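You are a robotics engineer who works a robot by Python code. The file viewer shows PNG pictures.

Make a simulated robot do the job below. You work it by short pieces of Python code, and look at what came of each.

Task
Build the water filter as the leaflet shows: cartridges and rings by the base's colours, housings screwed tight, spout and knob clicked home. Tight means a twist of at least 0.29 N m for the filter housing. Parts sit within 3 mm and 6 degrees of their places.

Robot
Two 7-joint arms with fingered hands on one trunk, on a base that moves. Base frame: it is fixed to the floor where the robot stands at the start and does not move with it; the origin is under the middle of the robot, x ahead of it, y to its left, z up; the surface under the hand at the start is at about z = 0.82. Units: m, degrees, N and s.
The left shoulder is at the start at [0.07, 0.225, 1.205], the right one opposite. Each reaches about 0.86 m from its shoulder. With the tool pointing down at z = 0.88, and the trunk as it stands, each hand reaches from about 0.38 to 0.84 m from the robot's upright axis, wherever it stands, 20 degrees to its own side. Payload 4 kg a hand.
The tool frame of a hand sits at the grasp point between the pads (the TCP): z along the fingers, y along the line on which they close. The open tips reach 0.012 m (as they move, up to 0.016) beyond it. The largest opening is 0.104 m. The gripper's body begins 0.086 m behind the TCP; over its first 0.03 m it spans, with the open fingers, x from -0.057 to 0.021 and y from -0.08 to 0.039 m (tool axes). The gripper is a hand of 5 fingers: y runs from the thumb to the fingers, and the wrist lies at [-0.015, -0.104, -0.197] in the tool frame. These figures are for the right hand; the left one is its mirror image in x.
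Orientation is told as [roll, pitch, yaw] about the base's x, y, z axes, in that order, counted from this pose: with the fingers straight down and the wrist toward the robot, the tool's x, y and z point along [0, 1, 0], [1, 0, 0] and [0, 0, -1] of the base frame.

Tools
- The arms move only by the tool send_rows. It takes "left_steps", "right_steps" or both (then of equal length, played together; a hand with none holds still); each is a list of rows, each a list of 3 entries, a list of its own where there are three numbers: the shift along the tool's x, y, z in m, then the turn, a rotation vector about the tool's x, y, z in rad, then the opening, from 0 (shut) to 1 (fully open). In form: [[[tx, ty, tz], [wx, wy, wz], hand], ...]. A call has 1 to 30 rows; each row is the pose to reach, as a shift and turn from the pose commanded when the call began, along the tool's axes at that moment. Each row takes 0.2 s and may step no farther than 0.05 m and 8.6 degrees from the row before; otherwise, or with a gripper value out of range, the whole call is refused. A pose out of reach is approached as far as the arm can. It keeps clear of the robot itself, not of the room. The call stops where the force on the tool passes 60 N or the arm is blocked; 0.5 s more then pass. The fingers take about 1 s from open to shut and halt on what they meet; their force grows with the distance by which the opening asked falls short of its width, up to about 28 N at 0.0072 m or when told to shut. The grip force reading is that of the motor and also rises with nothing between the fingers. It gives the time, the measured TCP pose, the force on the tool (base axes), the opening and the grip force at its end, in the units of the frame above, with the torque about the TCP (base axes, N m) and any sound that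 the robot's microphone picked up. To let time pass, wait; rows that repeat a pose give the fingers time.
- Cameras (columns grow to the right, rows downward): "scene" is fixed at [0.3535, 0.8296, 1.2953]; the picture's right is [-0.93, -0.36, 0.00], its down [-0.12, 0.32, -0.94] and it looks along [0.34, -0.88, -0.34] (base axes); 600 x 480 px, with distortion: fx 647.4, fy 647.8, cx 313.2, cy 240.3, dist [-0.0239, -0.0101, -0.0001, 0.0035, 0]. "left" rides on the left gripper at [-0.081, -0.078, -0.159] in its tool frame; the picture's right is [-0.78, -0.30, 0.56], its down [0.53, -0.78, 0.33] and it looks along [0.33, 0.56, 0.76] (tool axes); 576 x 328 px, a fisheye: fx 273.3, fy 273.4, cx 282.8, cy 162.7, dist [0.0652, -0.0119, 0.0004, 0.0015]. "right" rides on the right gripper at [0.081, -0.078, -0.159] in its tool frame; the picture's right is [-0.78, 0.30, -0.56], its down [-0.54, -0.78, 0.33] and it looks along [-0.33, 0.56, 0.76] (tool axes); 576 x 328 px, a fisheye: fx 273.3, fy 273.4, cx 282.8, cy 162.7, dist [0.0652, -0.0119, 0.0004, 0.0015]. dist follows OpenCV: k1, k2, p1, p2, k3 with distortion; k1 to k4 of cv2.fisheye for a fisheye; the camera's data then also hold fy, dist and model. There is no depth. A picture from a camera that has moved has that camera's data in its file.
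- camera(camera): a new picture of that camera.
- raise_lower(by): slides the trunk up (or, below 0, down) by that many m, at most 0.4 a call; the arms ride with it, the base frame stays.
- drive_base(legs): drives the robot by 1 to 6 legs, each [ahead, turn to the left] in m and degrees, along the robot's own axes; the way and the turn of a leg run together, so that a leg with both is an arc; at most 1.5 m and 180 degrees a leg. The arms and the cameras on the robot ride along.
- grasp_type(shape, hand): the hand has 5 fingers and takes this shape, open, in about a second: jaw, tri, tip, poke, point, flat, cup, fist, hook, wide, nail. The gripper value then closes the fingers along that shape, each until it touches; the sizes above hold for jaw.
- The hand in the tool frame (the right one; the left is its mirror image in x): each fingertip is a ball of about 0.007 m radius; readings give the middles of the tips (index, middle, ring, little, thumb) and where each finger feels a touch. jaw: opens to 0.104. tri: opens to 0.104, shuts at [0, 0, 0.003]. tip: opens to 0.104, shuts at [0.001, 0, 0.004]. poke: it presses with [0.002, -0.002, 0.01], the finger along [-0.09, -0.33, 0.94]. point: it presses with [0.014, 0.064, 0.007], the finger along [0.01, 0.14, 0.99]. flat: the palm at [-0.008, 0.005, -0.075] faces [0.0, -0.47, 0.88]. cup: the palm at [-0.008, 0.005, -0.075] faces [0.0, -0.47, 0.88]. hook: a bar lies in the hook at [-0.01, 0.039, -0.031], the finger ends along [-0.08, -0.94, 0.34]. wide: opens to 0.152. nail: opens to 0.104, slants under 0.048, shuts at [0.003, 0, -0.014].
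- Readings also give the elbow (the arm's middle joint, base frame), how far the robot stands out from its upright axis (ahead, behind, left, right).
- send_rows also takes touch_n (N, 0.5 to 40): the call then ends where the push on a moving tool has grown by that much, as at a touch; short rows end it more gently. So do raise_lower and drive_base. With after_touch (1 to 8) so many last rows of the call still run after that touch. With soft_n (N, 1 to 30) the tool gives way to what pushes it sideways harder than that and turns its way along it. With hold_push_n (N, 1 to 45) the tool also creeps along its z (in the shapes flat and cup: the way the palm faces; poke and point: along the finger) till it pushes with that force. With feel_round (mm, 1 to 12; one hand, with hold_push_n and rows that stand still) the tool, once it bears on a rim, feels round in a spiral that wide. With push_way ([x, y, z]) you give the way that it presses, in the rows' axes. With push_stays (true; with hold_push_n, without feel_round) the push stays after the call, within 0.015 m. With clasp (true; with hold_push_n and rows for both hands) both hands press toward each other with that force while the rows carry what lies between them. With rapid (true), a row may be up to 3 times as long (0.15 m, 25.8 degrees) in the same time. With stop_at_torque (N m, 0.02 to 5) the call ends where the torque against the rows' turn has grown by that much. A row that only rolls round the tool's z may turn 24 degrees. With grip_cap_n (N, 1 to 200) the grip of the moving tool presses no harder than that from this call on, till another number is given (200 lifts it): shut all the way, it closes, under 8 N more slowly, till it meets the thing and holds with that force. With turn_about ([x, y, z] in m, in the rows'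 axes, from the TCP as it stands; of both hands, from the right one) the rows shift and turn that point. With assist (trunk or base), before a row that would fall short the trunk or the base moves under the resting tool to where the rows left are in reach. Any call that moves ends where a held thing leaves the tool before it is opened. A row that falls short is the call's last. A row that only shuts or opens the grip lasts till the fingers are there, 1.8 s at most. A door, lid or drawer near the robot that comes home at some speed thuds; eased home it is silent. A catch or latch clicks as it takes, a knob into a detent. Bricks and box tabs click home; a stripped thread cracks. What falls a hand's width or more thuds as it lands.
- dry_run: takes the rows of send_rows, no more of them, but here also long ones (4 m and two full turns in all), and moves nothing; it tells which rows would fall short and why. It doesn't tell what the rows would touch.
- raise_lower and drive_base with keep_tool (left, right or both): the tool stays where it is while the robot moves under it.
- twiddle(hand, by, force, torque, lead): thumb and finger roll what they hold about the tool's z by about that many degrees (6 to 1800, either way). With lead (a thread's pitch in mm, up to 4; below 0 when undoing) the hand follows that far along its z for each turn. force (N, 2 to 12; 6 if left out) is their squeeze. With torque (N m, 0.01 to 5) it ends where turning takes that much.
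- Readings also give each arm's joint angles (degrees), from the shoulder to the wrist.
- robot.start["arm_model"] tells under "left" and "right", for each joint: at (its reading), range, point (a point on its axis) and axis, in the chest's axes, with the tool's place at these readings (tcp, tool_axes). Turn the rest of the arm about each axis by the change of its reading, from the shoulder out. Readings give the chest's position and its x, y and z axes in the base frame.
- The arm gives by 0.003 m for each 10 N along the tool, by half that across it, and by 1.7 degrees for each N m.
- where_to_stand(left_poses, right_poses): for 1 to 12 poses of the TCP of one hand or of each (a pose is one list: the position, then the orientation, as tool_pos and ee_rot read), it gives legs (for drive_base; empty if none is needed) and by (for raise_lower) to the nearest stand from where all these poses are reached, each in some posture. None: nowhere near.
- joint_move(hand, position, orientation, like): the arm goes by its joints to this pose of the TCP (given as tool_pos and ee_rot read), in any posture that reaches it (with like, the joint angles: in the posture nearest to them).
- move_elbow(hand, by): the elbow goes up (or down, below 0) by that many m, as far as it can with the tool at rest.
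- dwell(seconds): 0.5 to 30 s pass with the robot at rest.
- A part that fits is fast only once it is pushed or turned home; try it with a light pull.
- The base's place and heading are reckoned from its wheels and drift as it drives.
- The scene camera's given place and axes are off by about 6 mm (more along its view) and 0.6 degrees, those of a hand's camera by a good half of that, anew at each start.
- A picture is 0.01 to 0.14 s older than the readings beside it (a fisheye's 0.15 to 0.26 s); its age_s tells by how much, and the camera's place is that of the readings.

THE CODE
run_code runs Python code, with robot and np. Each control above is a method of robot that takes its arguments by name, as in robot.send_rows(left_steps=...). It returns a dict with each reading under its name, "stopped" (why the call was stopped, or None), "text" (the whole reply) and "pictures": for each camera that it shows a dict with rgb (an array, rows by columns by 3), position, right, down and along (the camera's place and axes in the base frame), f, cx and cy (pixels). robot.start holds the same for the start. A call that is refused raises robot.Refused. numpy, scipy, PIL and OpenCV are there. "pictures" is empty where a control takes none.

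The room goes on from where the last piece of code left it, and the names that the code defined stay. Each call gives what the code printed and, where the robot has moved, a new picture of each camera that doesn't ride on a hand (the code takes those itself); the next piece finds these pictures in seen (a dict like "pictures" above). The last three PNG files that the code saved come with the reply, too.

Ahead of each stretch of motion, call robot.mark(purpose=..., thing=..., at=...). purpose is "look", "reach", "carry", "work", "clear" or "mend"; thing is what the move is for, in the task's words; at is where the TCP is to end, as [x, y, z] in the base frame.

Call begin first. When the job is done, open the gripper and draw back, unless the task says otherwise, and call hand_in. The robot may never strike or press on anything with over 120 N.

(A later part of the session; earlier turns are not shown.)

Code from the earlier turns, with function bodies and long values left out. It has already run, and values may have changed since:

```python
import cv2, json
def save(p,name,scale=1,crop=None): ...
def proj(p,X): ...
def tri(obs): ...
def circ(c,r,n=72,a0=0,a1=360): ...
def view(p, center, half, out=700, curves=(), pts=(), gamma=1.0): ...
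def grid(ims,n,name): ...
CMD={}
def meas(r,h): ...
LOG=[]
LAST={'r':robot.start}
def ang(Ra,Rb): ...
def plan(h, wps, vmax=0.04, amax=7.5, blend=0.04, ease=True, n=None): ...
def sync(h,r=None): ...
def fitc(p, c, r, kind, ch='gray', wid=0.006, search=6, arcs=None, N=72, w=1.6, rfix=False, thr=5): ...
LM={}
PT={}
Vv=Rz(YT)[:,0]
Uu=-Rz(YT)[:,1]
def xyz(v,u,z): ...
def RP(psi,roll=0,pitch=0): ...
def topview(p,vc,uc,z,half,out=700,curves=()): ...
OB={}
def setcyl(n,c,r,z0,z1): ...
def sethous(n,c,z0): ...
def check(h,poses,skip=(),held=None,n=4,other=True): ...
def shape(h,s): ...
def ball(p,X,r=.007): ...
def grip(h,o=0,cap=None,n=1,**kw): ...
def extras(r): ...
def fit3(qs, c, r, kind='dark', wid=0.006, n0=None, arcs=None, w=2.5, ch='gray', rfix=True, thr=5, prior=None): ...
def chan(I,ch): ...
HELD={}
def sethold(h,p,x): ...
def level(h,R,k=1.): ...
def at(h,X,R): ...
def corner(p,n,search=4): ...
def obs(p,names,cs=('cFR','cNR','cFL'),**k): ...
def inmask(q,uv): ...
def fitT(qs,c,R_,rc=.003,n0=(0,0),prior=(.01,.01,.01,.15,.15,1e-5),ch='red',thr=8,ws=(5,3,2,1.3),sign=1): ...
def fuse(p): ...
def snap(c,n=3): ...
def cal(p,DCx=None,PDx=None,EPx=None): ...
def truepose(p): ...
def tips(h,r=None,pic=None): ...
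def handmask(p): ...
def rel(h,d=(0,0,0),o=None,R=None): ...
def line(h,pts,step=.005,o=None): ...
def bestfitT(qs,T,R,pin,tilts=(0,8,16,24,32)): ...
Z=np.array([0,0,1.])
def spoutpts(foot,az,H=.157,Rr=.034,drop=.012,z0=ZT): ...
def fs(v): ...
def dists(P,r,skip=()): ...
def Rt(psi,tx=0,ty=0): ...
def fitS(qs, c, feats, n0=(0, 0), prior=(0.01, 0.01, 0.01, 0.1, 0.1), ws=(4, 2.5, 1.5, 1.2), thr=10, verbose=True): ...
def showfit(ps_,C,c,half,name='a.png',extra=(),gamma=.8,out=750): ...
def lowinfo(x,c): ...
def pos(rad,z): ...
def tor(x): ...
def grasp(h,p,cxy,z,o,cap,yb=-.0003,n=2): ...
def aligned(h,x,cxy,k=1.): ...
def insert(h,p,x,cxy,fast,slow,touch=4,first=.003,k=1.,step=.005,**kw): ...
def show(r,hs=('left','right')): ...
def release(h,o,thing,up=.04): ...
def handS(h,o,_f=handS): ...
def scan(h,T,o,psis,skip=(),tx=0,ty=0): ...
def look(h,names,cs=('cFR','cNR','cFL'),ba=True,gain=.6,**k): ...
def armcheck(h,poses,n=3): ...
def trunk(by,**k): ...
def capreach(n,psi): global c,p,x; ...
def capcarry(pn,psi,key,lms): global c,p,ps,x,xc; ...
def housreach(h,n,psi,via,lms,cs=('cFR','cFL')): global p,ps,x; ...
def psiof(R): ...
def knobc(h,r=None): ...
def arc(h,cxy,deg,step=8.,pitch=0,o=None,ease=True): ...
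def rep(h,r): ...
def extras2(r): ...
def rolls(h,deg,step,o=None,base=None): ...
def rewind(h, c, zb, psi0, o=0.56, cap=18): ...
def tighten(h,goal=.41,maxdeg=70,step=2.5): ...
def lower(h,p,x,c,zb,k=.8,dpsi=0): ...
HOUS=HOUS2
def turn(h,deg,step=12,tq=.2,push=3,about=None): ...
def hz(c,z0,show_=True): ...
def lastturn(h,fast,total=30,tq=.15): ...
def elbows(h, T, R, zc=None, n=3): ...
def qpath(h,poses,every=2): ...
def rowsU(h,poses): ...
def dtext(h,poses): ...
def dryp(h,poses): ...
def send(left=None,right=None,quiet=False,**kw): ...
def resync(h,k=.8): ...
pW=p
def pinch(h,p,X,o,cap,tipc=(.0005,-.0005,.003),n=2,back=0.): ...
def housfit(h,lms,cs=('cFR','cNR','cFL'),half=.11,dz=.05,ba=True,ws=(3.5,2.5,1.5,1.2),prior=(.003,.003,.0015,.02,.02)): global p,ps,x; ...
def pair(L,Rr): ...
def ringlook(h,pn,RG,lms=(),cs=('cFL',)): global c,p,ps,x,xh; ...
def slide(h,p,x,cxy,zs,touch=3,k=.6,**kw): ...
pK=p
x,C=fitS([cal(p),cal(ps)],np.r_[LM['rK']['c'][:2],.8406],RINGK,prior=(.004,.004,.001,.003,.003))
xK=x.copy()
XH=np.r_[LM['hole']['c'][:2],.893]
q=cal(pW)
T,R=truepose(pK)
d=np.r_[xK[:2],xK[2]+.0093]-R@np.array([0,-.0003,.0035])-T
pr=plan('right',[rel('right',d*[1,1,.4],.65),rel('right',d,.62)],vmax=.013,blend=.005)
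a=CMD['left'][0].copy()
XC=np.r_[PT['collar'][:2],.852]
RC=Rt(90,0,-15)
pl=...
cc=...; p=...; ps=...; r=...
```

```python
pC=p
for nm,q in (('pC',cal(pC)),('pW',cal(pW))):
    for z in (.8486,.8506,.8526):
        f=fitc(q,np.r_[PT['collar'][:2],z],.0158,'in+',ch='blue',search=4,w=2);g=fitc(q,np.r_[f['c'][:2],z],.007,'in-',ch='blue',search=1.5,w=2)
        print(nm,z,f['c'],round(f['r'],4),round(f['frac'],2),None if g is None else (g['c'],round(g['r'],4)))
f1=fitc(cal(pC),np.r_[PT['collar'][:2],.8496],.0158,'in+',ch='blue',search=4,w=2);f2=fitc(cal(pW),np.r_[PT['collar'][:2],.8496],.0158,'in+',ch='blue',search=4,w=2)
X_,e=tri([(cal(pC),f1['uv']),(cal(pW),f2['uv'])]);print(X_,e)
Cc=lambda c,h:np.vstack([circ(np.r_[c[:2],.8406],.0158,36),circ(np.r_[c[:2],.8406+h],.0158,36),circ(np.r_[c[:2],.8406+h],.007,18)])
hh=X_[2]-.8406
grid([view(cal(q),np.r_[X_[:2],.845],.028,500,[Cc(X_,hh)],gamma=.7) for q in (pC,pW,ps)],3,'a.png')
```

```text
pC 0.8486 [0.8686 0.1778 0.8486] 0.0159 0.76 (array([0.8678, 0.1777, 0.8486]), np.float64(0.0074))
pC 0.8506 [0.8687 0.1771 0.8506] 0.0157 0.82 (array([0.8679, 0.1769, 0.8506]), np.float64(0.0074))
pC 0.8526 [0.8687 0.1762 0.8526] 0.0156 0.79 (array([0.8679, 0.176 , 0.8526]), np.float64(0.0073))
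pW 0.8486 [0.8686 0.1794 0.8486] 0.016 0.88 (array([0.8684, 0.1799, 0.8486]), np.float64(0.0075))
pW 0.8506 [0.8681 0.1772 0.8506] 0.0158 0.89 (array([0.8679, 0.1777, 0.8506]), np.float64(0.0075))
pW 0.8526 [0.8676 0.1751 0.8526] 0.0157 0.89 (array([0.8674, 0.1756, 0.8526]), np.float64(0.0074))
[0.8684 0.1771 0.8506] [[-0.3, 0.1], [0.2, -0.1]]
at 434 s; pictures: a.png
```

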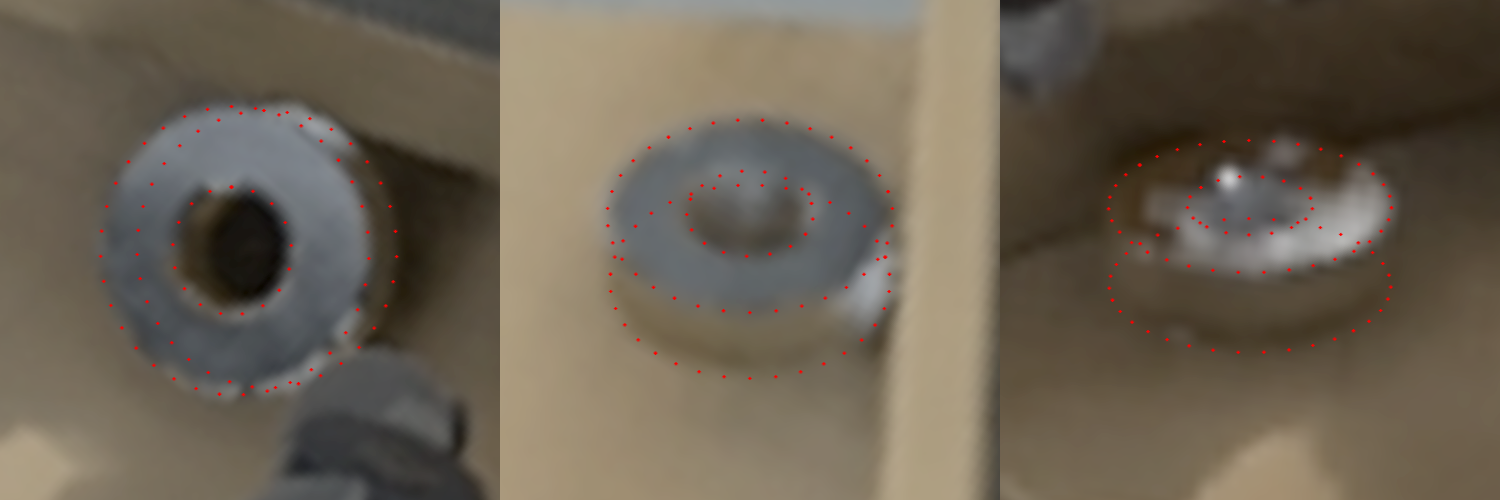

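```python
PT['collar']=np.array([.8684,.1771,.8506])
for r_ in LOG:
    for h in('left','right'):
        if r_.get(h+'_shape')=='nail' and r_['t']<140: print(r_['t'],h,r_[h+'_opening'],r_[h+'_fingertips'][0],r_[h+'_fingertips'][4],r_[h+'_tool_pos'][2],r_[h+'_force'][2],r_.get(h+'_touch'))
```

```text
31.1 left 0.035 [-0.0014, 0.0215, -0.014] [-0.0001, -0.0273, -0.0152] 0.86 0.7 None
31.7 left 0.0219 [-0.0031, 0.0145, -0.0144] [-0.0026, -0.0212, -0.0149] 0.8597 -0.4 None
33.0 left 0.0178 [-0.0026, 0.0164, -0.0141] [-0.0032, -0.0163, -0.0147] 0.8433 -1.1 None
34.8 left 0.0169 [-0.003, 0.0154, -0.0133] [-0.0022, -0.0166, -0.0146] 0.8331 1.4 [[-0.0067, 0.0196, -0.007], None, None, None, None]
36.9 left 0.0025 [-0.0049, 0.0042, -0.0149] [-0.0026, -0.0109, -0.016] 0.8327 3.9 [[-0.0024, 0.0036, -0.0084], None, None, None, [-0.0026, -0.0054, -0.0114]]
37.9 left 0.0015 [-0.0056, 0.0051, -0.014] [-0.002, -0.0092, -0.0155] 0.8558 0.1 [[-0.0019, 0.0004, -0.0078], None, None, None, [-0.0032, -0.0048, -0.0102]]
38.4 left 0.0015 [-0.0056, 0.0051, -0.014] [-0.002, -0.0092, -0.0155] 0.8557 -0.1 [[-0.0021, -0.0005, -0.0094], None, None, None, [-0.0029, -0.0051, -0.0108]]
41.2 left 0.0001 [-0.0039, 0.0047, -0.0145] [-0.0027, -0.0103, -0.0149] 0.9089 0.5 [[-0.0018, 0.0002, -0.0078], None, None, None, [-0.0022, -0.0046, -0.008]]
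41.7 left 0.0001 [-0.0039, 0.0047, -0.0145] [-0.0027, -0.0103, -0.0149] 0.909 0.2 [[-0.0019, 0.0006, -0.0079], None, None, None, [-0.0022, -0.0052, -0.0094]]
43.6 left 0.0001 [-0.0039, 0.0047, -0.0145] [-0.0027, -0.0103, -0.0149] 0.8946 0.4 [[-0.0022, -0.0003, -0.0075], None, None, None, [-0.0021, -0.0048, -0.0092]]
44.2 left 0.0001 [-0.0039, 0.0047, -0.0145] [-0.0027, -0.0103, -0.0149] 0.8951 0.6 [[-0.0036, 0.0001, -0.0088], None, None, None, [-0.002, -0.0053, -0.0099]]
45.5 left 0.0191 [-0.0032, 0.0179, -0.0138] [-0.0019, -0.0163, -0.0143] 0.8966 2.8 [[-0.002, 0.0258, -0.0089], None, None, None, None]
46.8 left 0.0149 [-0.0035, 0.0143, -0.0131] [-0.0026, -0.0151, -0.0149] 0.9415 0.0 None
47.3 left 0.0149 [-0.0035, 0.0143, -0.0131] [-0.0026, -0.0151, -0.0149] 0.9414 0.0 None
74.2 left 0.0182 [-0.0027, 0.0152, -0.0145] [-0.0031, -0.017, -0.0147] 0.866 -0.3 None
74.7 left 0.0168 [-0.0027, 0.0152, -0.0145] [-0.0025, -0.0157, -0.0148] 0.866 -0.6 None
77.2 left 0.0162 [-0.0027, 0.0152, -0.0145] [-0.0025, -0.0162, -0.0145] 0.8337 2.7 [[-0.0067, 0.0112, -0.0071], None, None, None, [-0.0028, -0.0172, -0.0072]]
77.9 left 0.0067 [-0.0041, 0.0083, -0.0137] [-0.0018, -0.0113, -0.0155] 0.8339 2.8 [[-0.0073, 0.0122, -0.0068], None, None, None, None]
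79.1 left 0.0 [-0.0036, 0.0056, -0.0125] [-0.0024, -0.0091, -0.0148] 0.8546 -0.1 [[-0.0008, 0.0001, -0.008], None, None, None, [0.0013, -0.0052, -0.008]]
79.7 left 0.0 [-0.0036, 0.0056, -0.0125] [-0.0024, -0.0091, -0.0148] 0.8547 0.7 [[0.0008, -0.0008, -0.008], None, None, None, [0.0012, -0.0051, -0.0073]]
83.0 left 0.0 [-0.0054, 0.004, -0.0142] [-0.0033, -0.0096, -0.0142] 0.9071 -0.5 [[-0.0028, -0.0014, -0.0091], None, None, None, [-0.0022, -0.0043, -0.0063]]
83.5 left 0.0 [-0.0054, 0.004, -0.0142] [-0.0033, -0.0096, -0.0142] 0.9075 -0.6 [[-0.0036, -0.0006, -0.0085], None, None, None, [-0.0012, -0.0043, -0.0071]]
84.6 left 0.0 [-0.0054, 0.004, -0.0142] [-0.0033, -0.0096, -0.0142] 0.8982 -0.6 [[-0.0033, -0.0011, -0.0095], None, None, None, [-0.0029, -0.0057, -0.0064]]
85.1 left 0.0 [-0.0054, 0.004, -0.0142] [-0.0033, -0.0096, -0.0142] 0.8984 -1.2 [[-0.0013, -0.0012, -0.0083], None, None, None, [-0.0006, -0.0056, -0.0073]]
87.0 left 0.0156 [-0.0032, 0.0146, -0.0125] [-0.0031, -0.0163, -0.0149] 0.8981 0.8 None
88.3 left 0.0156 [-0.0032, 0.0146, -0.0125] [-0.0031, -0.0163, -0.0149] 0.9387 -0.2 None
88.8 left 0.0156 [-0.0032, 0.0146, -0.0125] [-0.0031, -0.0163, -0.0149] 0.9388 0.1 None
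at 434 s; pictures: none, as the robot has not moved
```

```python
T,R=truepose(pC);cC=np.array([.8682,.1771])
d=np.r_[cC,.8478]-R@np.array([-.0022,-.0012,-.0145])-T;print(d)
pl=plan('left',[rel('left',d*[1,1,.35]-.002*Vv,.43),rel('left',d+.005*Z,.42)],vmax=.014,blend=.005)
armcheck('left',pl+[rel('left',d-.002*Z)])
if dryp('left',pl+[rel('left',d-.002*Z)]):
    o_=CMD['left'][2];shape('left','nail')
    pl=[rel('left',d*[.3,.3,0],.7),rel('left',d*[.6,.6,.05],.45)]+plan('left',[rel('left',d*[1,1,.35]-.002*Vv,.43),rel('left',d+.006*Z,.42)],vmax=.012,blend=.005)[1:]
    r=send(left=pl);print(r['left_fingertips'],r.get('left_touch'))
    p=look('left',[]);tp=tips('left',pic=p);print('tips',tp[[0,4]],'mid',tp[[0,4]].mean(0))
    f=fitc(cal(p),np.r_[cC,.8506],.0158,'in+',ch='blue',search=3,w=2);print(f['c'],f['r'],f['frac'])
    ps=snap('scene');grid([view(cal(q),np.r_[cC,.848],.045,700,[Cc(f['c'],.01)],pts=tp[[0,4]],gamma=.7) for q in (p,ps)],2,'a.png')
```

```text
[ 0.0084 -0.003  -0.0535]
arm [('h2k', 4, 'row5', 's2'), ('h2', 22, 'row5', 's3'), ('h3k', 42, 'row5', 's2')] elbow [0.4907 0.1495 1.1355] q [  69.    3. -108.    7.   63.  -57.  112.] e 0.001
dry: every row is in reach
left nail [[0.0003, 0.0559, 0.0032], [0.009, -0.0045, -0.0468], [0.0252, -0.0062, -0.0552], [0.0357, -0.0086, -0.0609], [-0.0005, -0.0584, 0.0022]] 0.0973 [0.8625, 0.1802, 0.886]
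left pos [0.8701, 0.1762, 0.839] cmd [0.8705 0.1771 0.8393] rot [-15.0, 0.2, 71.6] F [0.1, -0.5, 0.2] Tq [-0.02, 0.03, 0.01] open 0.0439 grip 0.0 q [70.9, 7.8, -107.6, 17.0, 60.0, -60.3, 116.5] elb [0.5005, 0.1728, 1.1456]
t 437.1 stopped None {"left joints allow a turn about the tool's z of": [120.0, 0.0]}
[[-0.0013, 0.0287, -0.0143], [0.0091, -0.0046, -0.0475], [0.0251, -0.0071, -0.0559], [0.0378, -0.0081, -0.0621], [-0.0009, -0.0299, -0.0152]] None
true-cmd [-0.2 -0.2 -0.9] [-0.07 -0.    0.07] PD [0. 0. 0. 0. 0. 0.]
tips [[0.877  0.205  0.8525]
 [0.8579 0.1496 0.8533]] mid [0.8675 0.1773 0.8529]
[0.8678 0.1773 0.8506] 0.015524045818631342 0.3888888888888889
at 438 s; pictures: scene, a.png
```

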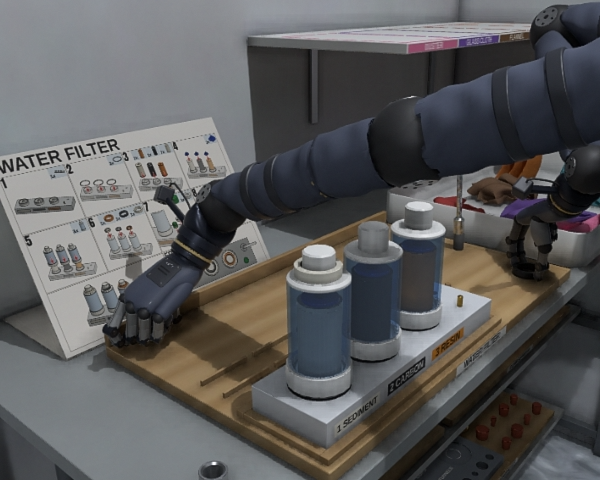

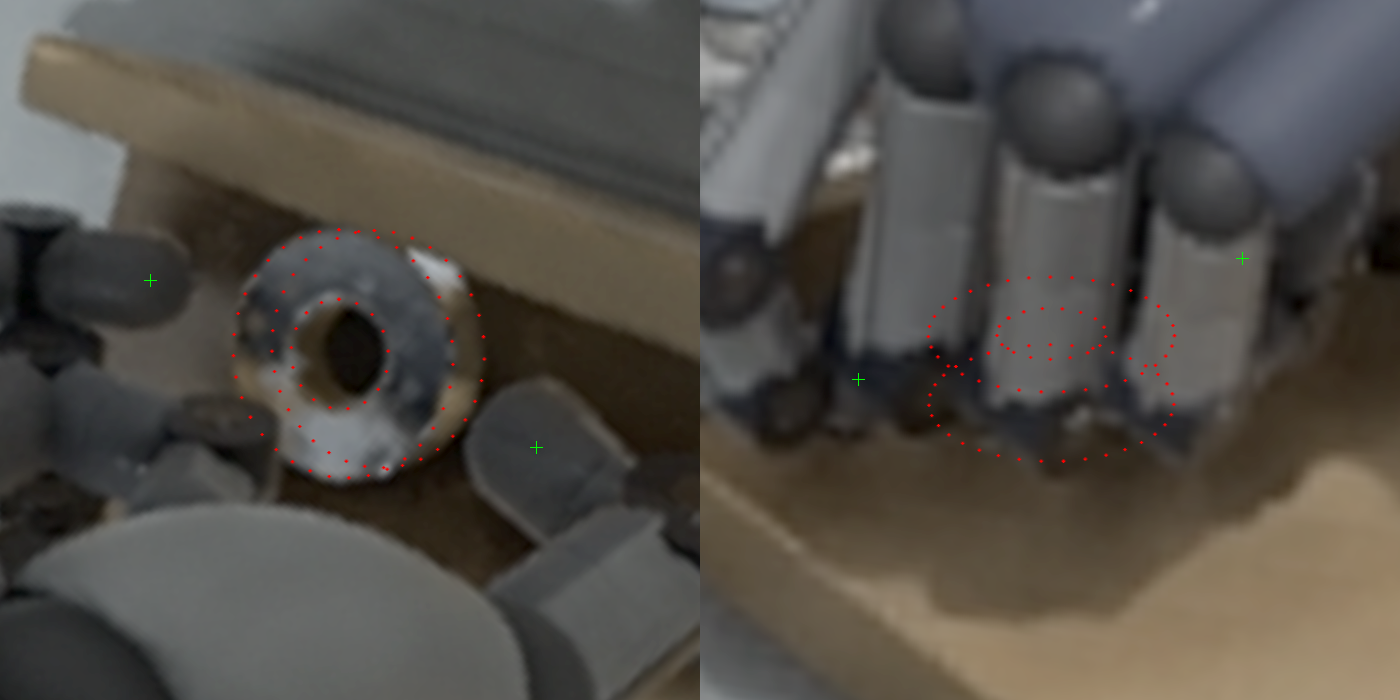

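```python
r=send(left=line('left',[(.0003,0,-.0085)],step=.0017),touch_n=2.5);print(r.get('left_touch'))
pw=(CMD['left'][1].T@np.array([0,0,-1.])).tolist()
r=send(left=[rel('left',o=0)]*3,grip_cap_n=7,hold_push_n=2,push_way=pw);print(r['left_fingertips'])
```

```text
left pos [0.8694, 0.1755, 0.8337] cmd [0.8694 0.1755 0.8337] rot [-15.0, 0.2, 71.6] F [0.9, -1.1, 1.4] Tq [-0.02, 0.01, 0.02] open 0.0447 grip 0.1 q [68.9, 4.0, -103.7, 8.7, 58.3, -58.2, 112.5] elb [0.4954, 0.1527, 1.1404]
t 439.1 stopped stopped in row 5 (left hand): the force on the tool changed by as much as was asked; the commanded pose now lies on the row's line, as far along as the tool got {'left_touch': [None, None, None, None, [0.0022, -0.0241, -0.0066]], "left joints allow a turn about the tool's z of": [0.0, 0.0]}
[None, None, None, None, [0.0022, -0.0241, -0.0066]]
left pos [0.8684, 0.1749, 0.8344] cmd [0.8684 0.1749 0.8344] rot [-15.1, 0.2, 71.6] F [-0.7, -0.9, 3.5] Tq [-0.04, 0.02, 0.0] open 0.0238 grip 6.8 q [68.7, 3.5, -103.6, 7.7, 58.4, -57.9, 112.1] elb [0.4919, 0.1519, 1.135]
t 441.4 stopped None {'left_mean force': [-0.24, -0.62, 3.3], 'left_touch': [[-0.0042, 0.0139, -0.0118], None, None, None, [0.0003, -0.0171, -0.0111]], "left joints allow a turn about the tool's z of": [0.0, 0.0]}
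[[-0.0024, 0.0186, -0.0128], [0.0091, -0.0037, -0.0559], [0.0247, -0.0064, -0.0628], [0.0369, -0.0053, -0.0678], [-0.0026, -0.022, -0.0137]]
at 441 s; pictures: scene
```

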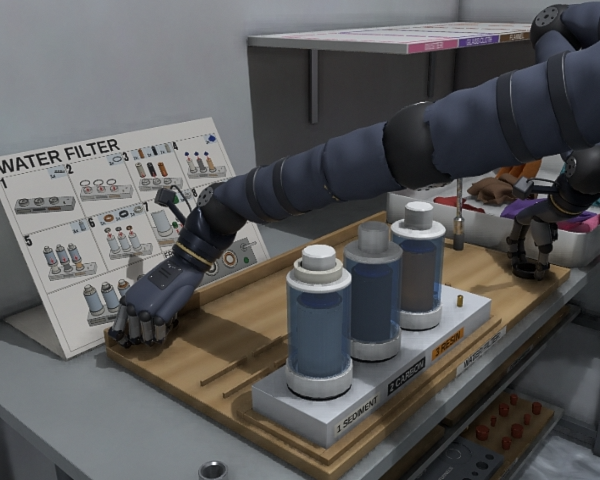

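```python
robot.mark(purpose='carry',thing='chrome collar',at=xyz(.56,-.56,1.10).tolist())
T0,R0=meas(LAST['r'],'left')
r=send(left=[rel('left',.006*Z-.001*Vv),rel('left',.014*Z-.003*Vv),rel('left',.022*Z-.005*Vv)],quiet=True);print(r['left_opening'],r.get('left_touch'),r['left_force'])
ok=r['left_opening']>.02 and r.get('left_touch') and r['left_touch'][0] and r['left_touch'][4]
HELD['left']=(R0.T@(np.r_[.8678,.1773,.8406]-T0),R0.T@Z);print(HELD['left'])
OB.pop('collar',None);OB.pop('rK',None);LM['rK']['gone']=True
resync('left',.7);resync('right',.7)
a=CMD['left'][0].copy();W2=xyz(.57,-.57,1.09)
pl=plan('left',[(a+.04*Z-.012*Vv,None),(xyz(.67,-.51,1.02),Rt(45,0,-15)),(W2,Rt(-10,0,-15))],blend=.05)
HELD['right']=(np.array([0,-.0008,.0125]),np.array([0,0,-1.]))
RHR=np.array([[.02*np.cos(t),.02*np.sin(t),.0065,.007] for t in np.arange(8)*np.pi/4])
b=CMD['right'][0].copy();c=LM['p2']['c'];RR2=RP(45);TR=at('right',[c[0],c[1],1.052],RR2)
pr=plan('right',[(b+.05*Z,None),(xyz(.47,.0,1.05),RP(-25)),(xyz(.47,-.13,1.115),RP(10)),(TR+.03*Z+.015*Uu,RR2),(TR,RR2)],blend=.04)
print(len(pl),len(pr));check('left',pl,n=4,other=False);check('right',pr,held=RHR,n=5,other=False);armcheck('right',pr);pair(pl,pr)
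dryp('left',pl);dryp('right',pr)
```

```text
0.0234 [[-0.0024, 0.0136, -0.0121], None, None, None, [0.0011, -0.016, -0.0121]] [-0.9, -0.1, -0.7]
(array([-0.0003,  0.0021, -0.0063]), array([-0.2605, -0.0035, -0.9655]))
resync [-13.05  -9.3   71.28] [ 2.5  0.5 -3.3]
resync [-15.37   5.22  71.12] [-1.   1.   1.1]
14 18
clearance [('wall', 19, 'row0', 's4'), ('leaflet', 69, 'row0', 's4'), ('h1k', 95, 'row7', 's21'), ('h1', 100, 'row5', 's18')]
clearance [('h2k', 3, 'row17', 's30'), ('h2', 29, 'row17', 's30'), ('h3k', 41, 'row14', 's37'), ('h3', 51, 'row17', 's37'), ('h1', 54, 'row17', 's32')]
arm [('shelf', 99, 'row0', 's13'), ('tub', 168, 'row0', 's7'), ('h3k', 169, 'row17', 's7')] elbow [ 0.3736 -0.1575  1.4449] q [ 130.  -20. -134.   85. -163.  -19.  -89.] e 0.0
hands apart 149 row 14
dry: left hand would fall short: row 12, 13, 14 (row 12: the arm is stretched; short by 0.02 m and 7.0 degrees; no clear posture reaches the last pose from here; it does with the base 0.2 m ahead and 0.0 to the left; with assist the robot looks for a place from which the rows are in reach)
dry: right hand would fall short: row 16, 17, 18 (row 16: joint 7 at its end (1 is at the shoulder); short by 0.012 m and 2.0 degrees; another posture of the arm reaches the last pose; with assist the robot looks for a place from which the rows are in reach)
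at 442 s; pictures: scene
```

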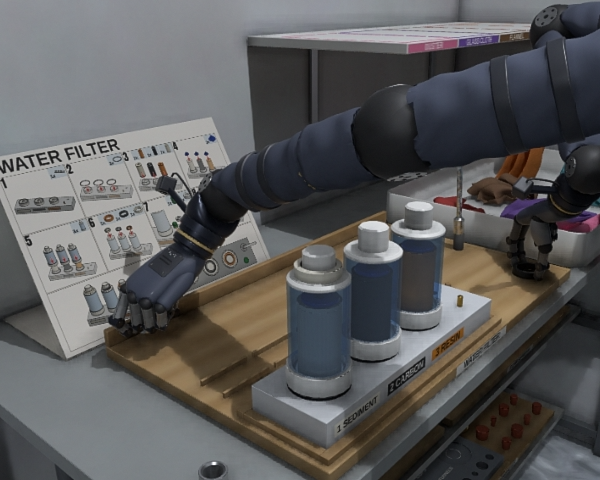

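```python
import dis,types
used={}
def gl(co,out):
    for i in dis.get_instructions(co):
        if i.opname=='LOAD_GLOBAL': out.add(i.argval)
    for k in co.co_consts:
        if isinstance(k,types.CodeType): gl(k,out)
for nm_,f_ in list(globals().items()):
    if isinstance(f_,types.FunctionType) and f_.__globals__ is globals():
        s_=set();gl(f_.__code__,s_)
        for g_ in s_:
            if g_ in globals() and not callable(globals()[g_]) and not isinstance(globals()[g_],types.ModuleType): used.setdefault(g_,[]).append(nm_)
for k_,v_ in sorted(used.items()): print(k_,v_[:6])
```

```text
AM ['fk', 'ik', 'yawrange']
CAP ['capcarry', 'capreach']
CART ['capcarry']
CMD ['row', 'plan', 'show', 'sync', 'send', 'check']
DC ['cal', 'BA']
EP ['cal', 'BA']
EPOCH ['_snap']
HELD ['sethold', 'level', 'at', 'capcarry', 'housfit', 'ringlook']
HOUS ['housreach', 'housfit', 'hz']
HTOP ['ringlook']
KH ['capcarry']
LAST ['sync', 'send', 'settle', 'shape', 'tips', 'resync']
LASTT ['aligned', 'insert', 'lower', 'slide']
LM ['observe', 'getX', 'BA', 'capcarry', 'capreach', 'ringlook']
LOG ['send', 'settle', 'trunk']
MOUNT ['fuse']
O ['add', 'res']
OB ['setcyl', 'dists']
OBS ['observe', 'BA', 'corner']
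P0 ['res']
PD ['cal', 'BA', 'truepose', 'look']
PICS ['BA', '_snap']
PSI ['rewind', 'turn', 'tighten', 'lastturn']
PT ['getX', 'BA', 'corner', 'housreach']
Q0 ['Lf', 'Rg']
R ['pos']
R0 ['RR']
SHAPE ['handS', 'shape', '_handS']
Uu ['vu', 'xyz', 'topview', 'corner']
Vv ['vu', 'xyz', 'topview', 'corner', 'pinch']
XYEQ ['BA']
YT ['yawrange', 'RP', 'psiof']
Z ['spoutpts', 'fitS', 'lowinfo', 'insert', 'release', 'trunk']
ZEQ ['BA']
ZFIX ['BA']
bc ['pos']
c ['pos', 'capcarry', 'capreach', 'ringlook']
cams ['res', 'BA']
clk ['fs']
err ['pos']
lo ['pos']
names ['res']
p ['capcarry', 'capreach', 'housreach', 'housfit', 'ringlook']
ps ['capcarry', 'housreach', 'housfit', 'ringlook']
qs ['fs']
robot ['avg', 'dry', 'show', 'send', 'settle', 'shape']
sig ['res', 'BA']
x ['capcarry', 'capreach', 'housreach', 'housfit', 'ringlook']
xc ['capcarry']
xh ['ringlook']
at 442 s; pictures: none, as the robot has not moved
```

```python
R0=np.array([[0,1,0],[1,0,0],[0,0,-1.]])
r=LAST['r'];print(r['left_tool_pos'],r['left_ee_rot'],r['right_tool_pos'],r['right_ee_rot'])
sync('left');sync('right');print(psiof(CMD['left'][1]),psiof(CMD['right'][1]),ang(CMD['left'][1],Rt(90,0,-15)),ang(CMD['right'][1],RP(-35)))
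a=CMD['left'][0].copy();W2=xyz(.57,-.57,1.09)
pl=plan('left',[(a+.04*Z-.012*Vv,None),(xyz(.67,-.51,1.02),Rt(45,0,-15)),(W2,Rt(-10,0,-15))],blend=.05)
b=CMD['right'][0].copy();c=LM['p2']['c']
check('left',pl,n=4,other=False);armcheck('left',pl);dryp('left',pl)
for psi in (45,20,0):
    RR2=RP(psi);TR=at('right',[c[0],c[1],1.052],RR2)
    pr=plan('right',[(b+.05*Z,None),(xyz(.49,.0,1.05),RP(-28)),(xyz(.48,-.13,1.115),RP(psi/2-12)),(TR+.03*Z+.015*Uu,RR2),(TR,RR2)],blend=.04)
    print(psi,len(pl),len(pr));check('right',pr,held=RHR,n=5,other=False);armcheck('right',pr);pair(pl,pr);dryp('right',pr+[(TR-.04*Z,RR2,0)])
```

```text
[0.8662, 0.177, 0.8531] [-15.0, 0.1, 71.7] [0.384, -0.2564, 0.8531] [-0.1, -0.1, -53.6]
90.17951764871225 -35.120482351287734 0.20549106554430369 0.1858413710690969
clearance [('wall', 26, 'row0', 's3'), ('leaflet', 83, 'row0', 's3'), ('h1k', 106, 'row4', 's23'), ('h1', 108, 'row4', 's21')]
arm [('h2k', 48, 'row0', 's3'), ('h1k', 51, 'row0', 's2'), ('r1', 62, 'row0', 's3')] elbow [0.351  0.4909 1.2747] q [ 98.  74. -99.  72. 120. -61. -23.] e 0.0
dry: every row is in reach
45 16 18
clearance [('h2k', 9, 'row17', 's36'), ('h2', 35, 'row17', 's30'), ('h3k', 44, 'row14', 's35'), ('tub', 48, 'row0', 's13'), ('h1', 52, 'row17', 's31')]
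arm [('shelf', 87, 'row0', 's13'), ('spout', 176, 'row0', 's4'), ('h3k', 177, 'row17', 's7')] elbow [ 0.4319 -0.2094  1.3359] q [ 104.  -12. -102.   90. -113.   61. -104.] e 0.0
hands apart 185 row 13
dry: right hand would fall short: row 16, 17, 18, 19 (row 16: the arm would meet the other arm; short by 0.017 m and 3.0 degrees; the last pose is in reach with the trunk moved by 0.05 m; with assist the robot looks for a place from which the rows are in reach)
20 16 17
clearance [('h2k', 9, 'row16', 's36'), ('h2', 35, 'row16', 's30'), ('h3k', 44, 'row13', 's34'), ('tub', 48, 'row0', 's13'), ('h1', 53, 'row16', 's30')]
arm [('shelf', 86, 'row0', 's13'), ('spout', 176, 'row0', 's4'), ('tub', 185, 'row0', 's6')] elbow [ 0.423  -0.1663  1.343 ] q [ 106.  -19. -103.   85. -111.   76.  -81.] e 0.0
hands apart 160 row 13
dry: right hand would fall short: row 15, 16, 17, 18 (row 15: the arm would meet the other arm; short by 0.008 m and 1.0 degrees; the last pose is in reach with the trunk moved by 0.1 m; with assist the robot looks for a place from which the rows are in reach)
0 16 17
clearance [('h2k', 9, 'row16', 's36'), ('h2', 35, 'row16', 's30'), ('h3k', 44, 'row13', 's34'), ('tub', 48, 'row0', 's13'), ('h1', 52, 'row16', 's30')]
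arm [('shelf', 86, 'row0', 's13'), ('h3k', 167, 'row16', 's4'), ('spout', 176, 'row0', 's4')] elbow [ 0.4308 -0.1586  1.2395] q [  95.  -21.  -94.   80. -119.   96.  -70.] e 0.0147
hands apart 120 row 13
dry: right hand would fall short: row 15, 16, 17, 18 (row 15: the arm would meet the other arm; short by 0.016 m and 1.0 degrees; no clear posture reaches the last pose from here; it does with the tool turned by [14.0, -5.0, 0.0] degrees about the base axes; with assist the robot looks for a place from which the rows are in reach)
at 442 s; pictures: scene
```

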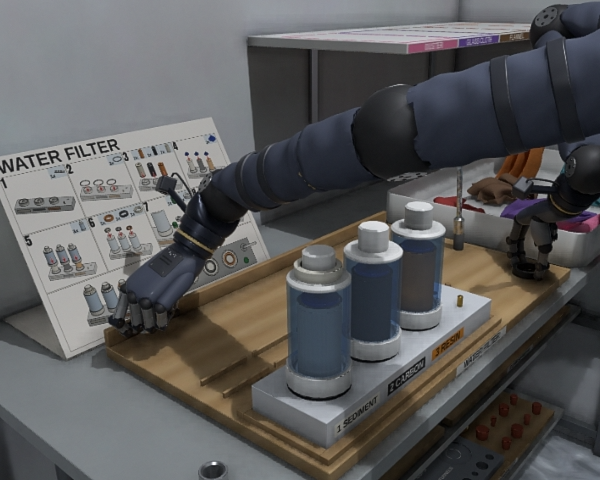

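```python
def dry2(L,Rr):
    N=max(len(L),len(Rr));L=list(L)+[L[-1]]*(N-len(L));Rr=list(Rr)+[Rr[-1]]*(N-len(Rr))
    ix=[int(i) for i in np.linspace(0,N-1,min(N,30))]
    t=robot.dry_run(left_steps=rowsU('left',[L[i] for i in ix]),right_steps=rowsU('right',[Rr[i] for i in ix]))['text'];print('dry2:',[l for l in t.split('\n') if 'fingertips' not in l]);return 'fall short' not in t
RR2=RP(55);TR=at('right',[c[0],c[1],1.052],RR2)
pr=[tuple(CMD['right'])]*2+plan('right',[(b+.05*Z,None),(xyz(.49,.0,1.05),RP(-25)),(xyz(.48,-.13,1.115),RP(18)),(TR+.03*Z+.015*Uu,RR2),(TR,RR2)],blend=.04)
pair(pl,pr)
robot.mark(purpose='carry',thing='black ring (right hand); the left takes the chrome collar aside',at=[*c[:2].tolist(),1.026])
RINGK2=[('c',.0260,.012,'far','gray',-1),('c',.0260,.0003,'near','gray',-1),('c',.019,.012,'near','gray',1,('left','right')),('c',.019,.0003,'far','gray',1,('left','right')),('s',.026,.002,.010,'gray',-1)]
if dry2(pl,pr+[(TR-.04*Z,RR2,0)]):
    r=send(left=pl,right=pr);ringlook('right','p2',RINGK2,cs=())
```

```text
hands apart 194 row 17
dry2: ['every row is in reach']
left pos [0.7204, 0.3615, 1.0909] cmd [0.7213 0.3599 1.09  ] rot [-15.3, -0.3, -28.7] F [-0.4, 0.0, 0.0] Tq [-0.02, -0.03, 0.03] open 0.0235 grip 7.1 q [96.3, 74.5, -95.7, 72.2, 119.7, -61.5, -23.1] elb [0.3487, 0.4926, 1.2732]
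right pos [0.5482, 0.1523, 1.0657] cmd [0.5468 0.1511 1.0645] rot [0.3, -0.1, 36.2] F [0.1, 0.0, -0.2] Tq [0.04, 0.06, 0.01] open 0.044 grip 7.5 q [93.9, -8.0, -93.4, 90.3, -117.7, 64.4, -119.8] elb [0.442, -0.2302, 1.2848]
t 447.1 stopped None {'left_touch': [[-0.0028, 0.0144, -0.0127], None, None, None, [0.0008, -0.0162, -0.0116]], 'right_touch': [[0.007, 0.0239, 0.0041], [-0.0075, 0.024, 0.0039], None, None, [0.0007, -0.0263, 0.0033]], "left joints allow a turn about the tool's z of": [50.0, -160.0], "right joints allow a turn about the tool's z of": [40.0, -30.0]}
true-cmd [1.8 0.8 1.2] [ 0.29 -0.   -0.28] PD [0. 0. 0. 0. 0. 0.]
fitS [0.5491 0.1534 1.0539] tilt [ 0.6 -0.1] n ['56/98', '39/60'] med 0.33
ring in tool [0.0008 0.0012 0.0118]
fitS [0.547  0.1512 0.8852] tilt [0.  0.8] n ['70/146'] med 0.22
fitS [0.5469 0.1509 0.8852] tilt [0. 0.] n ['86/163'] med 0.29
ring-post [2.9 2.7] housing(hand)-post [0.9 0.6] housing(scene)-post [0.7 0.3]
at 448 s; pictures: scene, a.png
```

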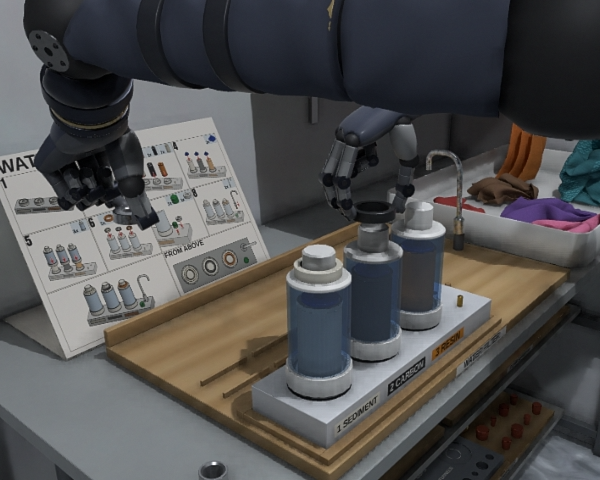

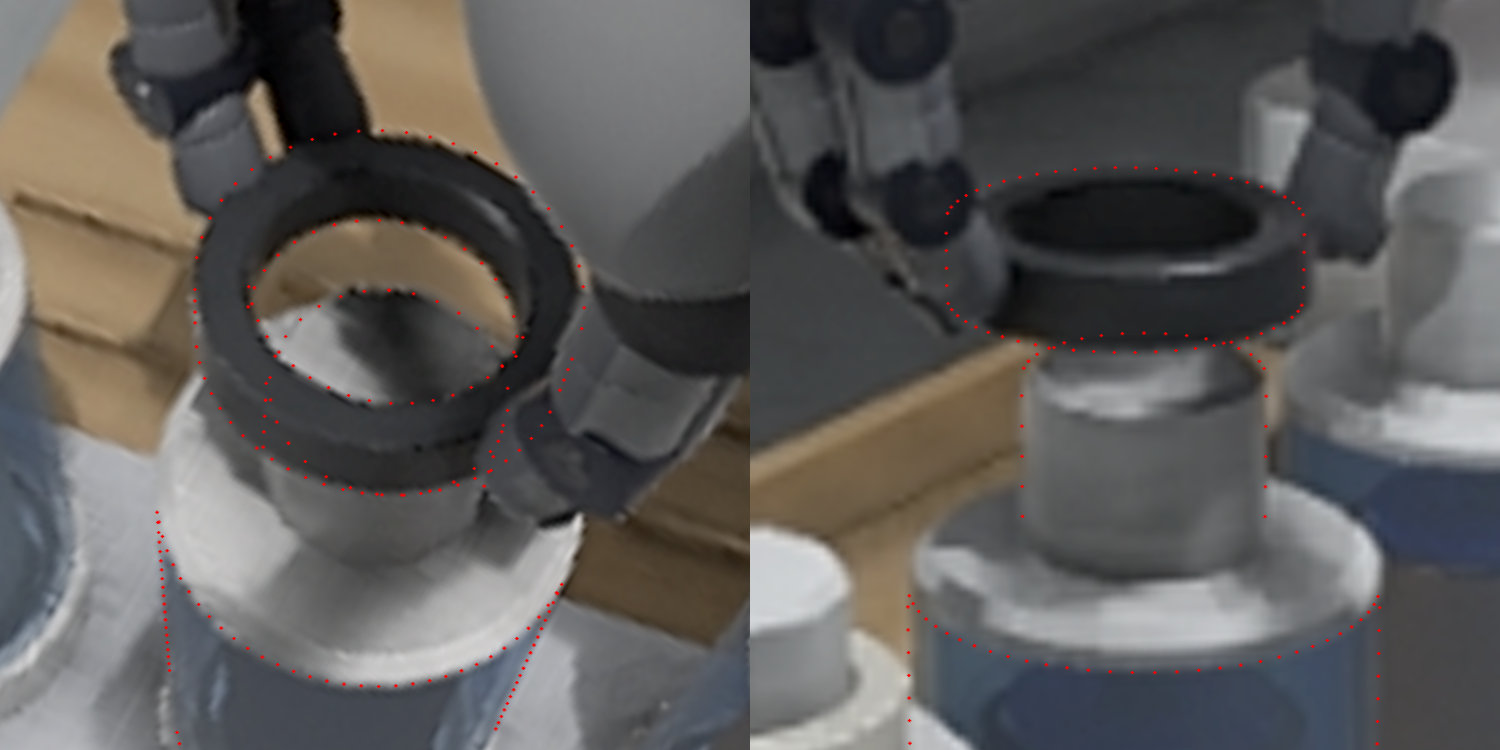

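```python
def masked(q,x,r=.028,h=.012):
    q=dict(q);q['mask']=q['mask'].copy() if 'mask' in q else np.zeros(q['rgb'].shape[:2],np.uint8)
    cv2.fillConvexPoly(q['mask'],cv2.convexHull(proj(q,np.vstack([circ(x[:3],r),circ(x[:3]+h*Z,r)])).round().astype(np.int32)),1);return q
T,R=truepose(p);n=R@HELD['right'][1];x0=T+R@HELD['right'][0]
xr,Cr=fitS([cal(p)],x0,RINGK2,n0=(-n[1],n[0]),prior=(.002,.002,.0002,.003,.003),ws=(2.5,1.5,1.2));print('ring hand only, in tool',R.T@(xr[:3]-T))
xrs,Cs=fitS([cal(ps)],x0,RINGK2,n0=(-n[1],n[0]),prior=(.002,.002,.002,.003,.003),ws=(2.5,1.5,1.2))
q=masked(cal(p),xr)
HT2=[('c',.0352,.1235,'near','red',1),('s',.0352,.06,.12,'blue',1),('s',.0176,.132,.15,'gray',0)]
for zz in (.8832,.8852,.8872):
    xh_,C1=fitS([q],np.r_[c[:2],zz],HT2,prior=(.003,.003,1e-5,1e-5,1e-5),ws=(3,2,1.5,1.2))
for pn in('p1','p3'):
    xo,Co=fitS([q],np.r_[LM[pn]['c'][:2],.8852],HOUS,prior=(.003,.003,.003,1e-5,1e-5),ws=(3,2,1.5,1.2));print(pn,(xo[:3]-np.r_[LM[pn]['c'][:2],.8852])*1000)
print(cal(p)['position'],[(k,corner(p,k)) for k in('cFL','cFR','cNR')])
save(p,'b.png',2)
```

```text
fitS [0.5497 0.1534 1.0532] tilt [ 0.3 -0. ] n ['56/98'] med 0.27
ring hand only, in tool [0.0005 0.0017 0.0125]
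fitS [0.5484 0.151  1.0533] tilt [0.3 0. ] n ['40/60'] med 0.15
fitS [0.5495 0.151  0.8832] tilt [-0.  0.] n ['34/78'] med 0.21
fitS [0.5488 0.1511 0.8852] tilt [-0.  0.] n ['34/78'] med 0.25
fitS [0.5482 0.1513 0.8872] tilt [-0.  0.] n ['34/78'] med 0.22
fitS [0.5809 0.2469 0.8835] tilt [-0.  0.] n ['117/171'] med 0.45
p1 [ 2.7259  1.3997 -1.6743]
fitS [0.5145 0.0573 0.8901] tilt [0. 0.] n ['61/171'] med 0.28
p3 [0.0162 1.467  4.8707]
[0.4336 0.1695 1.2274] [('cFL', None), ('cFR', None), ('cNR', None)]
at 448 s; pictures: b.png
```

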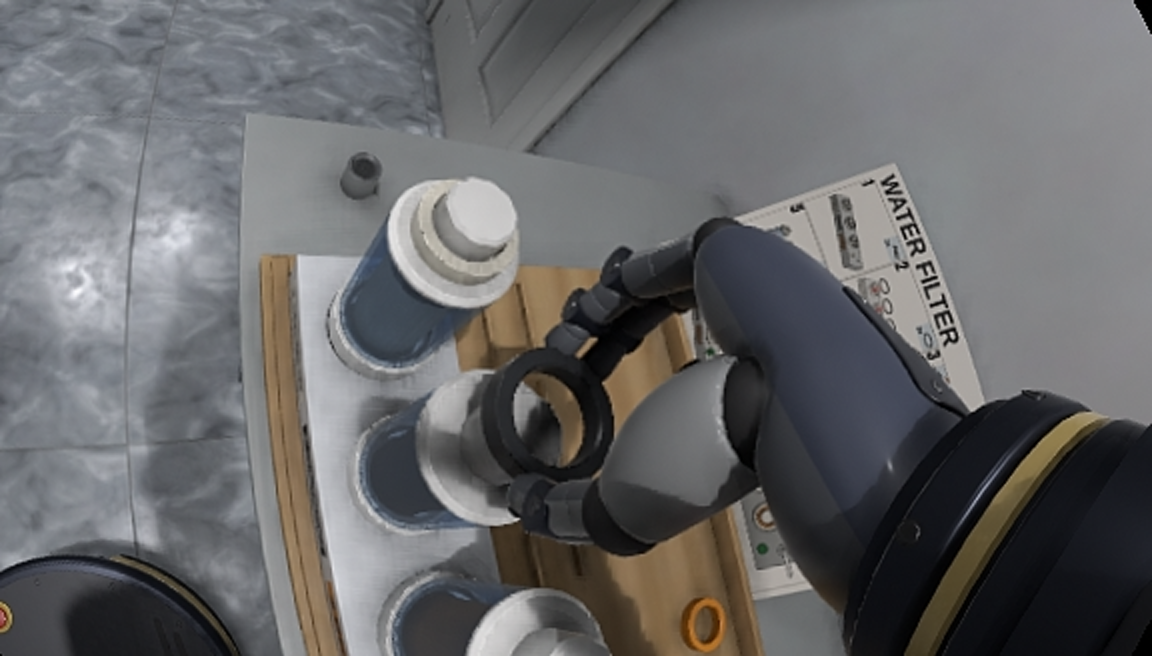

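```python
ZS=[.001,.005,.009,.0115,.0135,.016,.019,.024,.029,.033,.036,.038,.040,.042,.044,.046]
r=slide('right',p,xr,np.array([.5489,.1512]),ZS,touch=5)
ps=snap('scene');pr_=snap('right');cc=np.r_[c[:2],1.025]
grid([view(cal(ps),cc,.05,600),view(cal(pr_),cc,.05,600)],2,'a.png')
```

```text
right pos [0.5463, 0.1491, 1.0271] cmd [0.5463 0.1491 1.0271] rot [-0.1, -0.2, 36.1] F [0.0, 0.1, 0.2] Tq [0.0, 0.03, -0.01] open 0.0447 grip 6.7 q [85.5, -7.5, -92.4, 90.5, -125.7, 66.7, -120.9] elb [0.4429, -0.2351, 1.2355]
t 451.3 stopped stopped in row 16 (right hand): the force on the tool changed by as much as was asked; the commanded pose now lies on the row's line, as far along as the tool got {'right_touch': [[0.0069, 0.0244, 0.0046], [-0.0075, 0.0229, 0.0024], None, None, [-0.0013, -0.0257, 0.0039]], "right joints allow a turn about the tool's z of": [40.0, -30.0]}
went down 0.0386 bottom at 1.0146
at 451 s; pictures: scene, a.png
```

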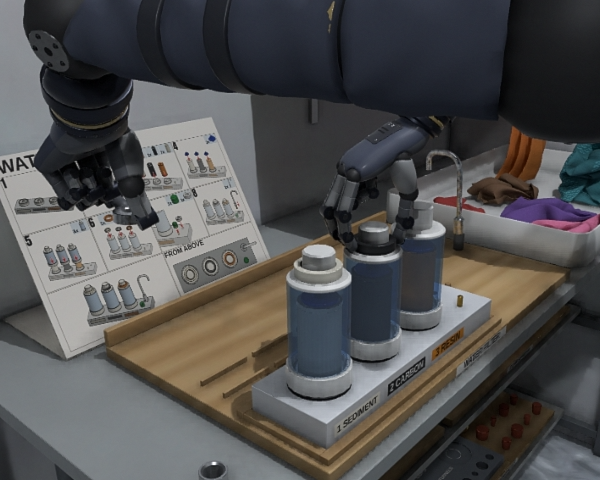

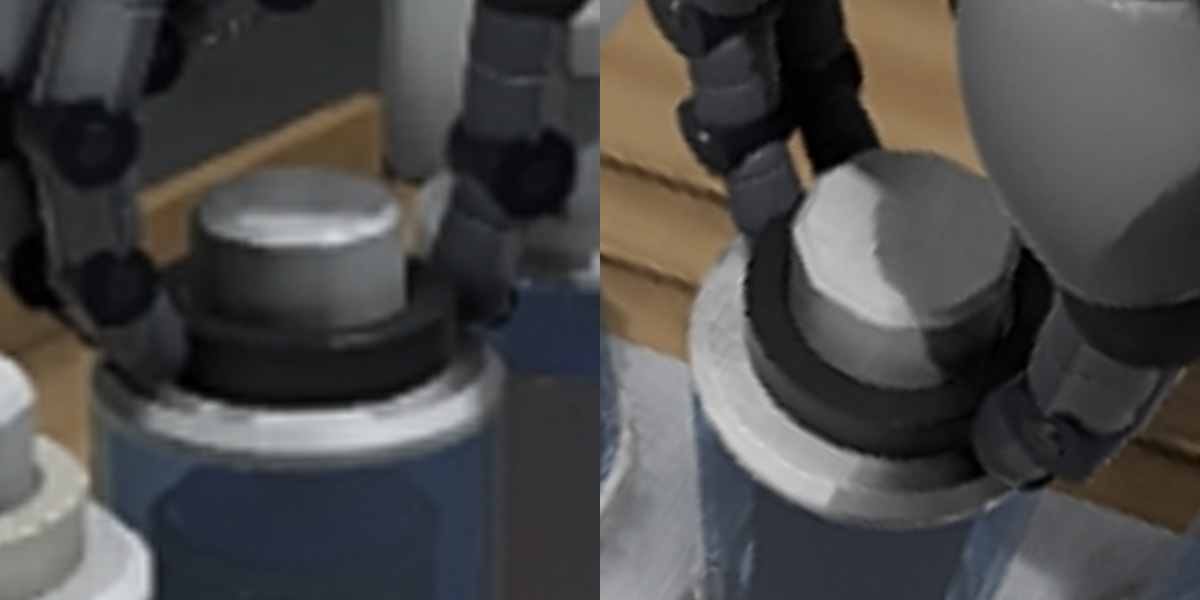

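```python
setcyl('r2',LM['p2']['c'],.026,1.01,1.026)
a=CMD['right'][0];XO=np.r_[LM['rO']['c'][:2],.853]
scan('right',XO,.62,[0,15,30,45,55,65,75],skip=('rO',))
for psi in (45,55,65):
    pp=plan('right',[(a+.05*Z,None,.62),(a*.5+XO*.5+.15*Z,RP(psi),.66),(XO+.10*Z-.01*Vv,RP(psi),.68),(XO,RP(psi),.62)],blend=.04)
    print(psi);dryp('right',pp);armcheck('right',pp);check('right',pp,skip=('rO',))
```

```text
0 [('wall', -4, 1), ('leaflet', 48, 0)]
   15 [('wall', -5, 6), ('leaflet', 47, 5)]
   30 [('wall', -3, 6), ('leaflet', 48, 5)]
   45 [('wall', 3, 6), ('leaflet', 52, 5)]
   55 [('wall', 6, 10), ('leaflet', 55, 13)]
   65 [('wall', 7, 10), ('leaflet', 55, 13)]
   75 [('wall', 8, 13), ('leaflet', 57, 13)]
45
dry: every row is in reach
arm [('shelf', -4, 'row10', 's5'), ('spout', 50, 'row14', 's3'), ('green', 141, 'row14', 's7')] elbow [ 0.4038 -0.3397  1.1428] q [  69.   12.  -92.   56. -114.   37. -163.] e 0.0
clearance [('h2k', -11, 'row0', 's16'), ('wall', 3, 'row14', 's6'), ('r2', 3, 'row0', 's0'), ('h2', 13, 'row0', 's0')]
55
dry: right hand would fall short: row 12, 13, 14, 15 (row 12: joint 7 at its end (1 is at the shoulder); short by 0.014 m and 0.0 degrees; another posture of the arm reaches the last pose; with assist the robot looks for a place from which the rows are in reach)
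arm [('shelf', -13, 'row10', 's5'), ('spout', 71, 'row14', 's4'), ('green', 140, 'row14', 's7')] elbow [ 0.4232 -0.3327  1.2014] q [  81.    9. -119.   57.  -90.   22. -170.] e 0.0118
clearance [('h2k', -11, 'row0', 's16'), ('r2', 3, 'row0', 's0'), ('wall', 6, 'row14', 's10'), ('h2', 13, 'row0', 's0')]
65
dry: right hand would fall short: row 9, 10, 11, 12, 13, 14, 15 (row 9: joint 7 at its end (1 is at the shoulder); short by 0.008 m and 0.0 degrees; another posture of the arm reaches the last pose; with assist the robot looks for a place from which the rows are in reach)
arm [('shelf', -38, 'row10', 's6'), ('spout', 64, 'row13', 's5'), ('green', 146, 'row14', 's7')] elbow [ 0.4214 -0.3484  1.2226] q [  92.    5. -142.   62.  -78.    7. -168.] e 0.0468
clearance [('h2k', -11, 'row0', 's16'), ('r2', 3, 'row0', 's0'), ('wall', 7, 'row14', 's10'), ('h2', 13, 'row0', 's0')]
at 451 s; pictures: scene
```

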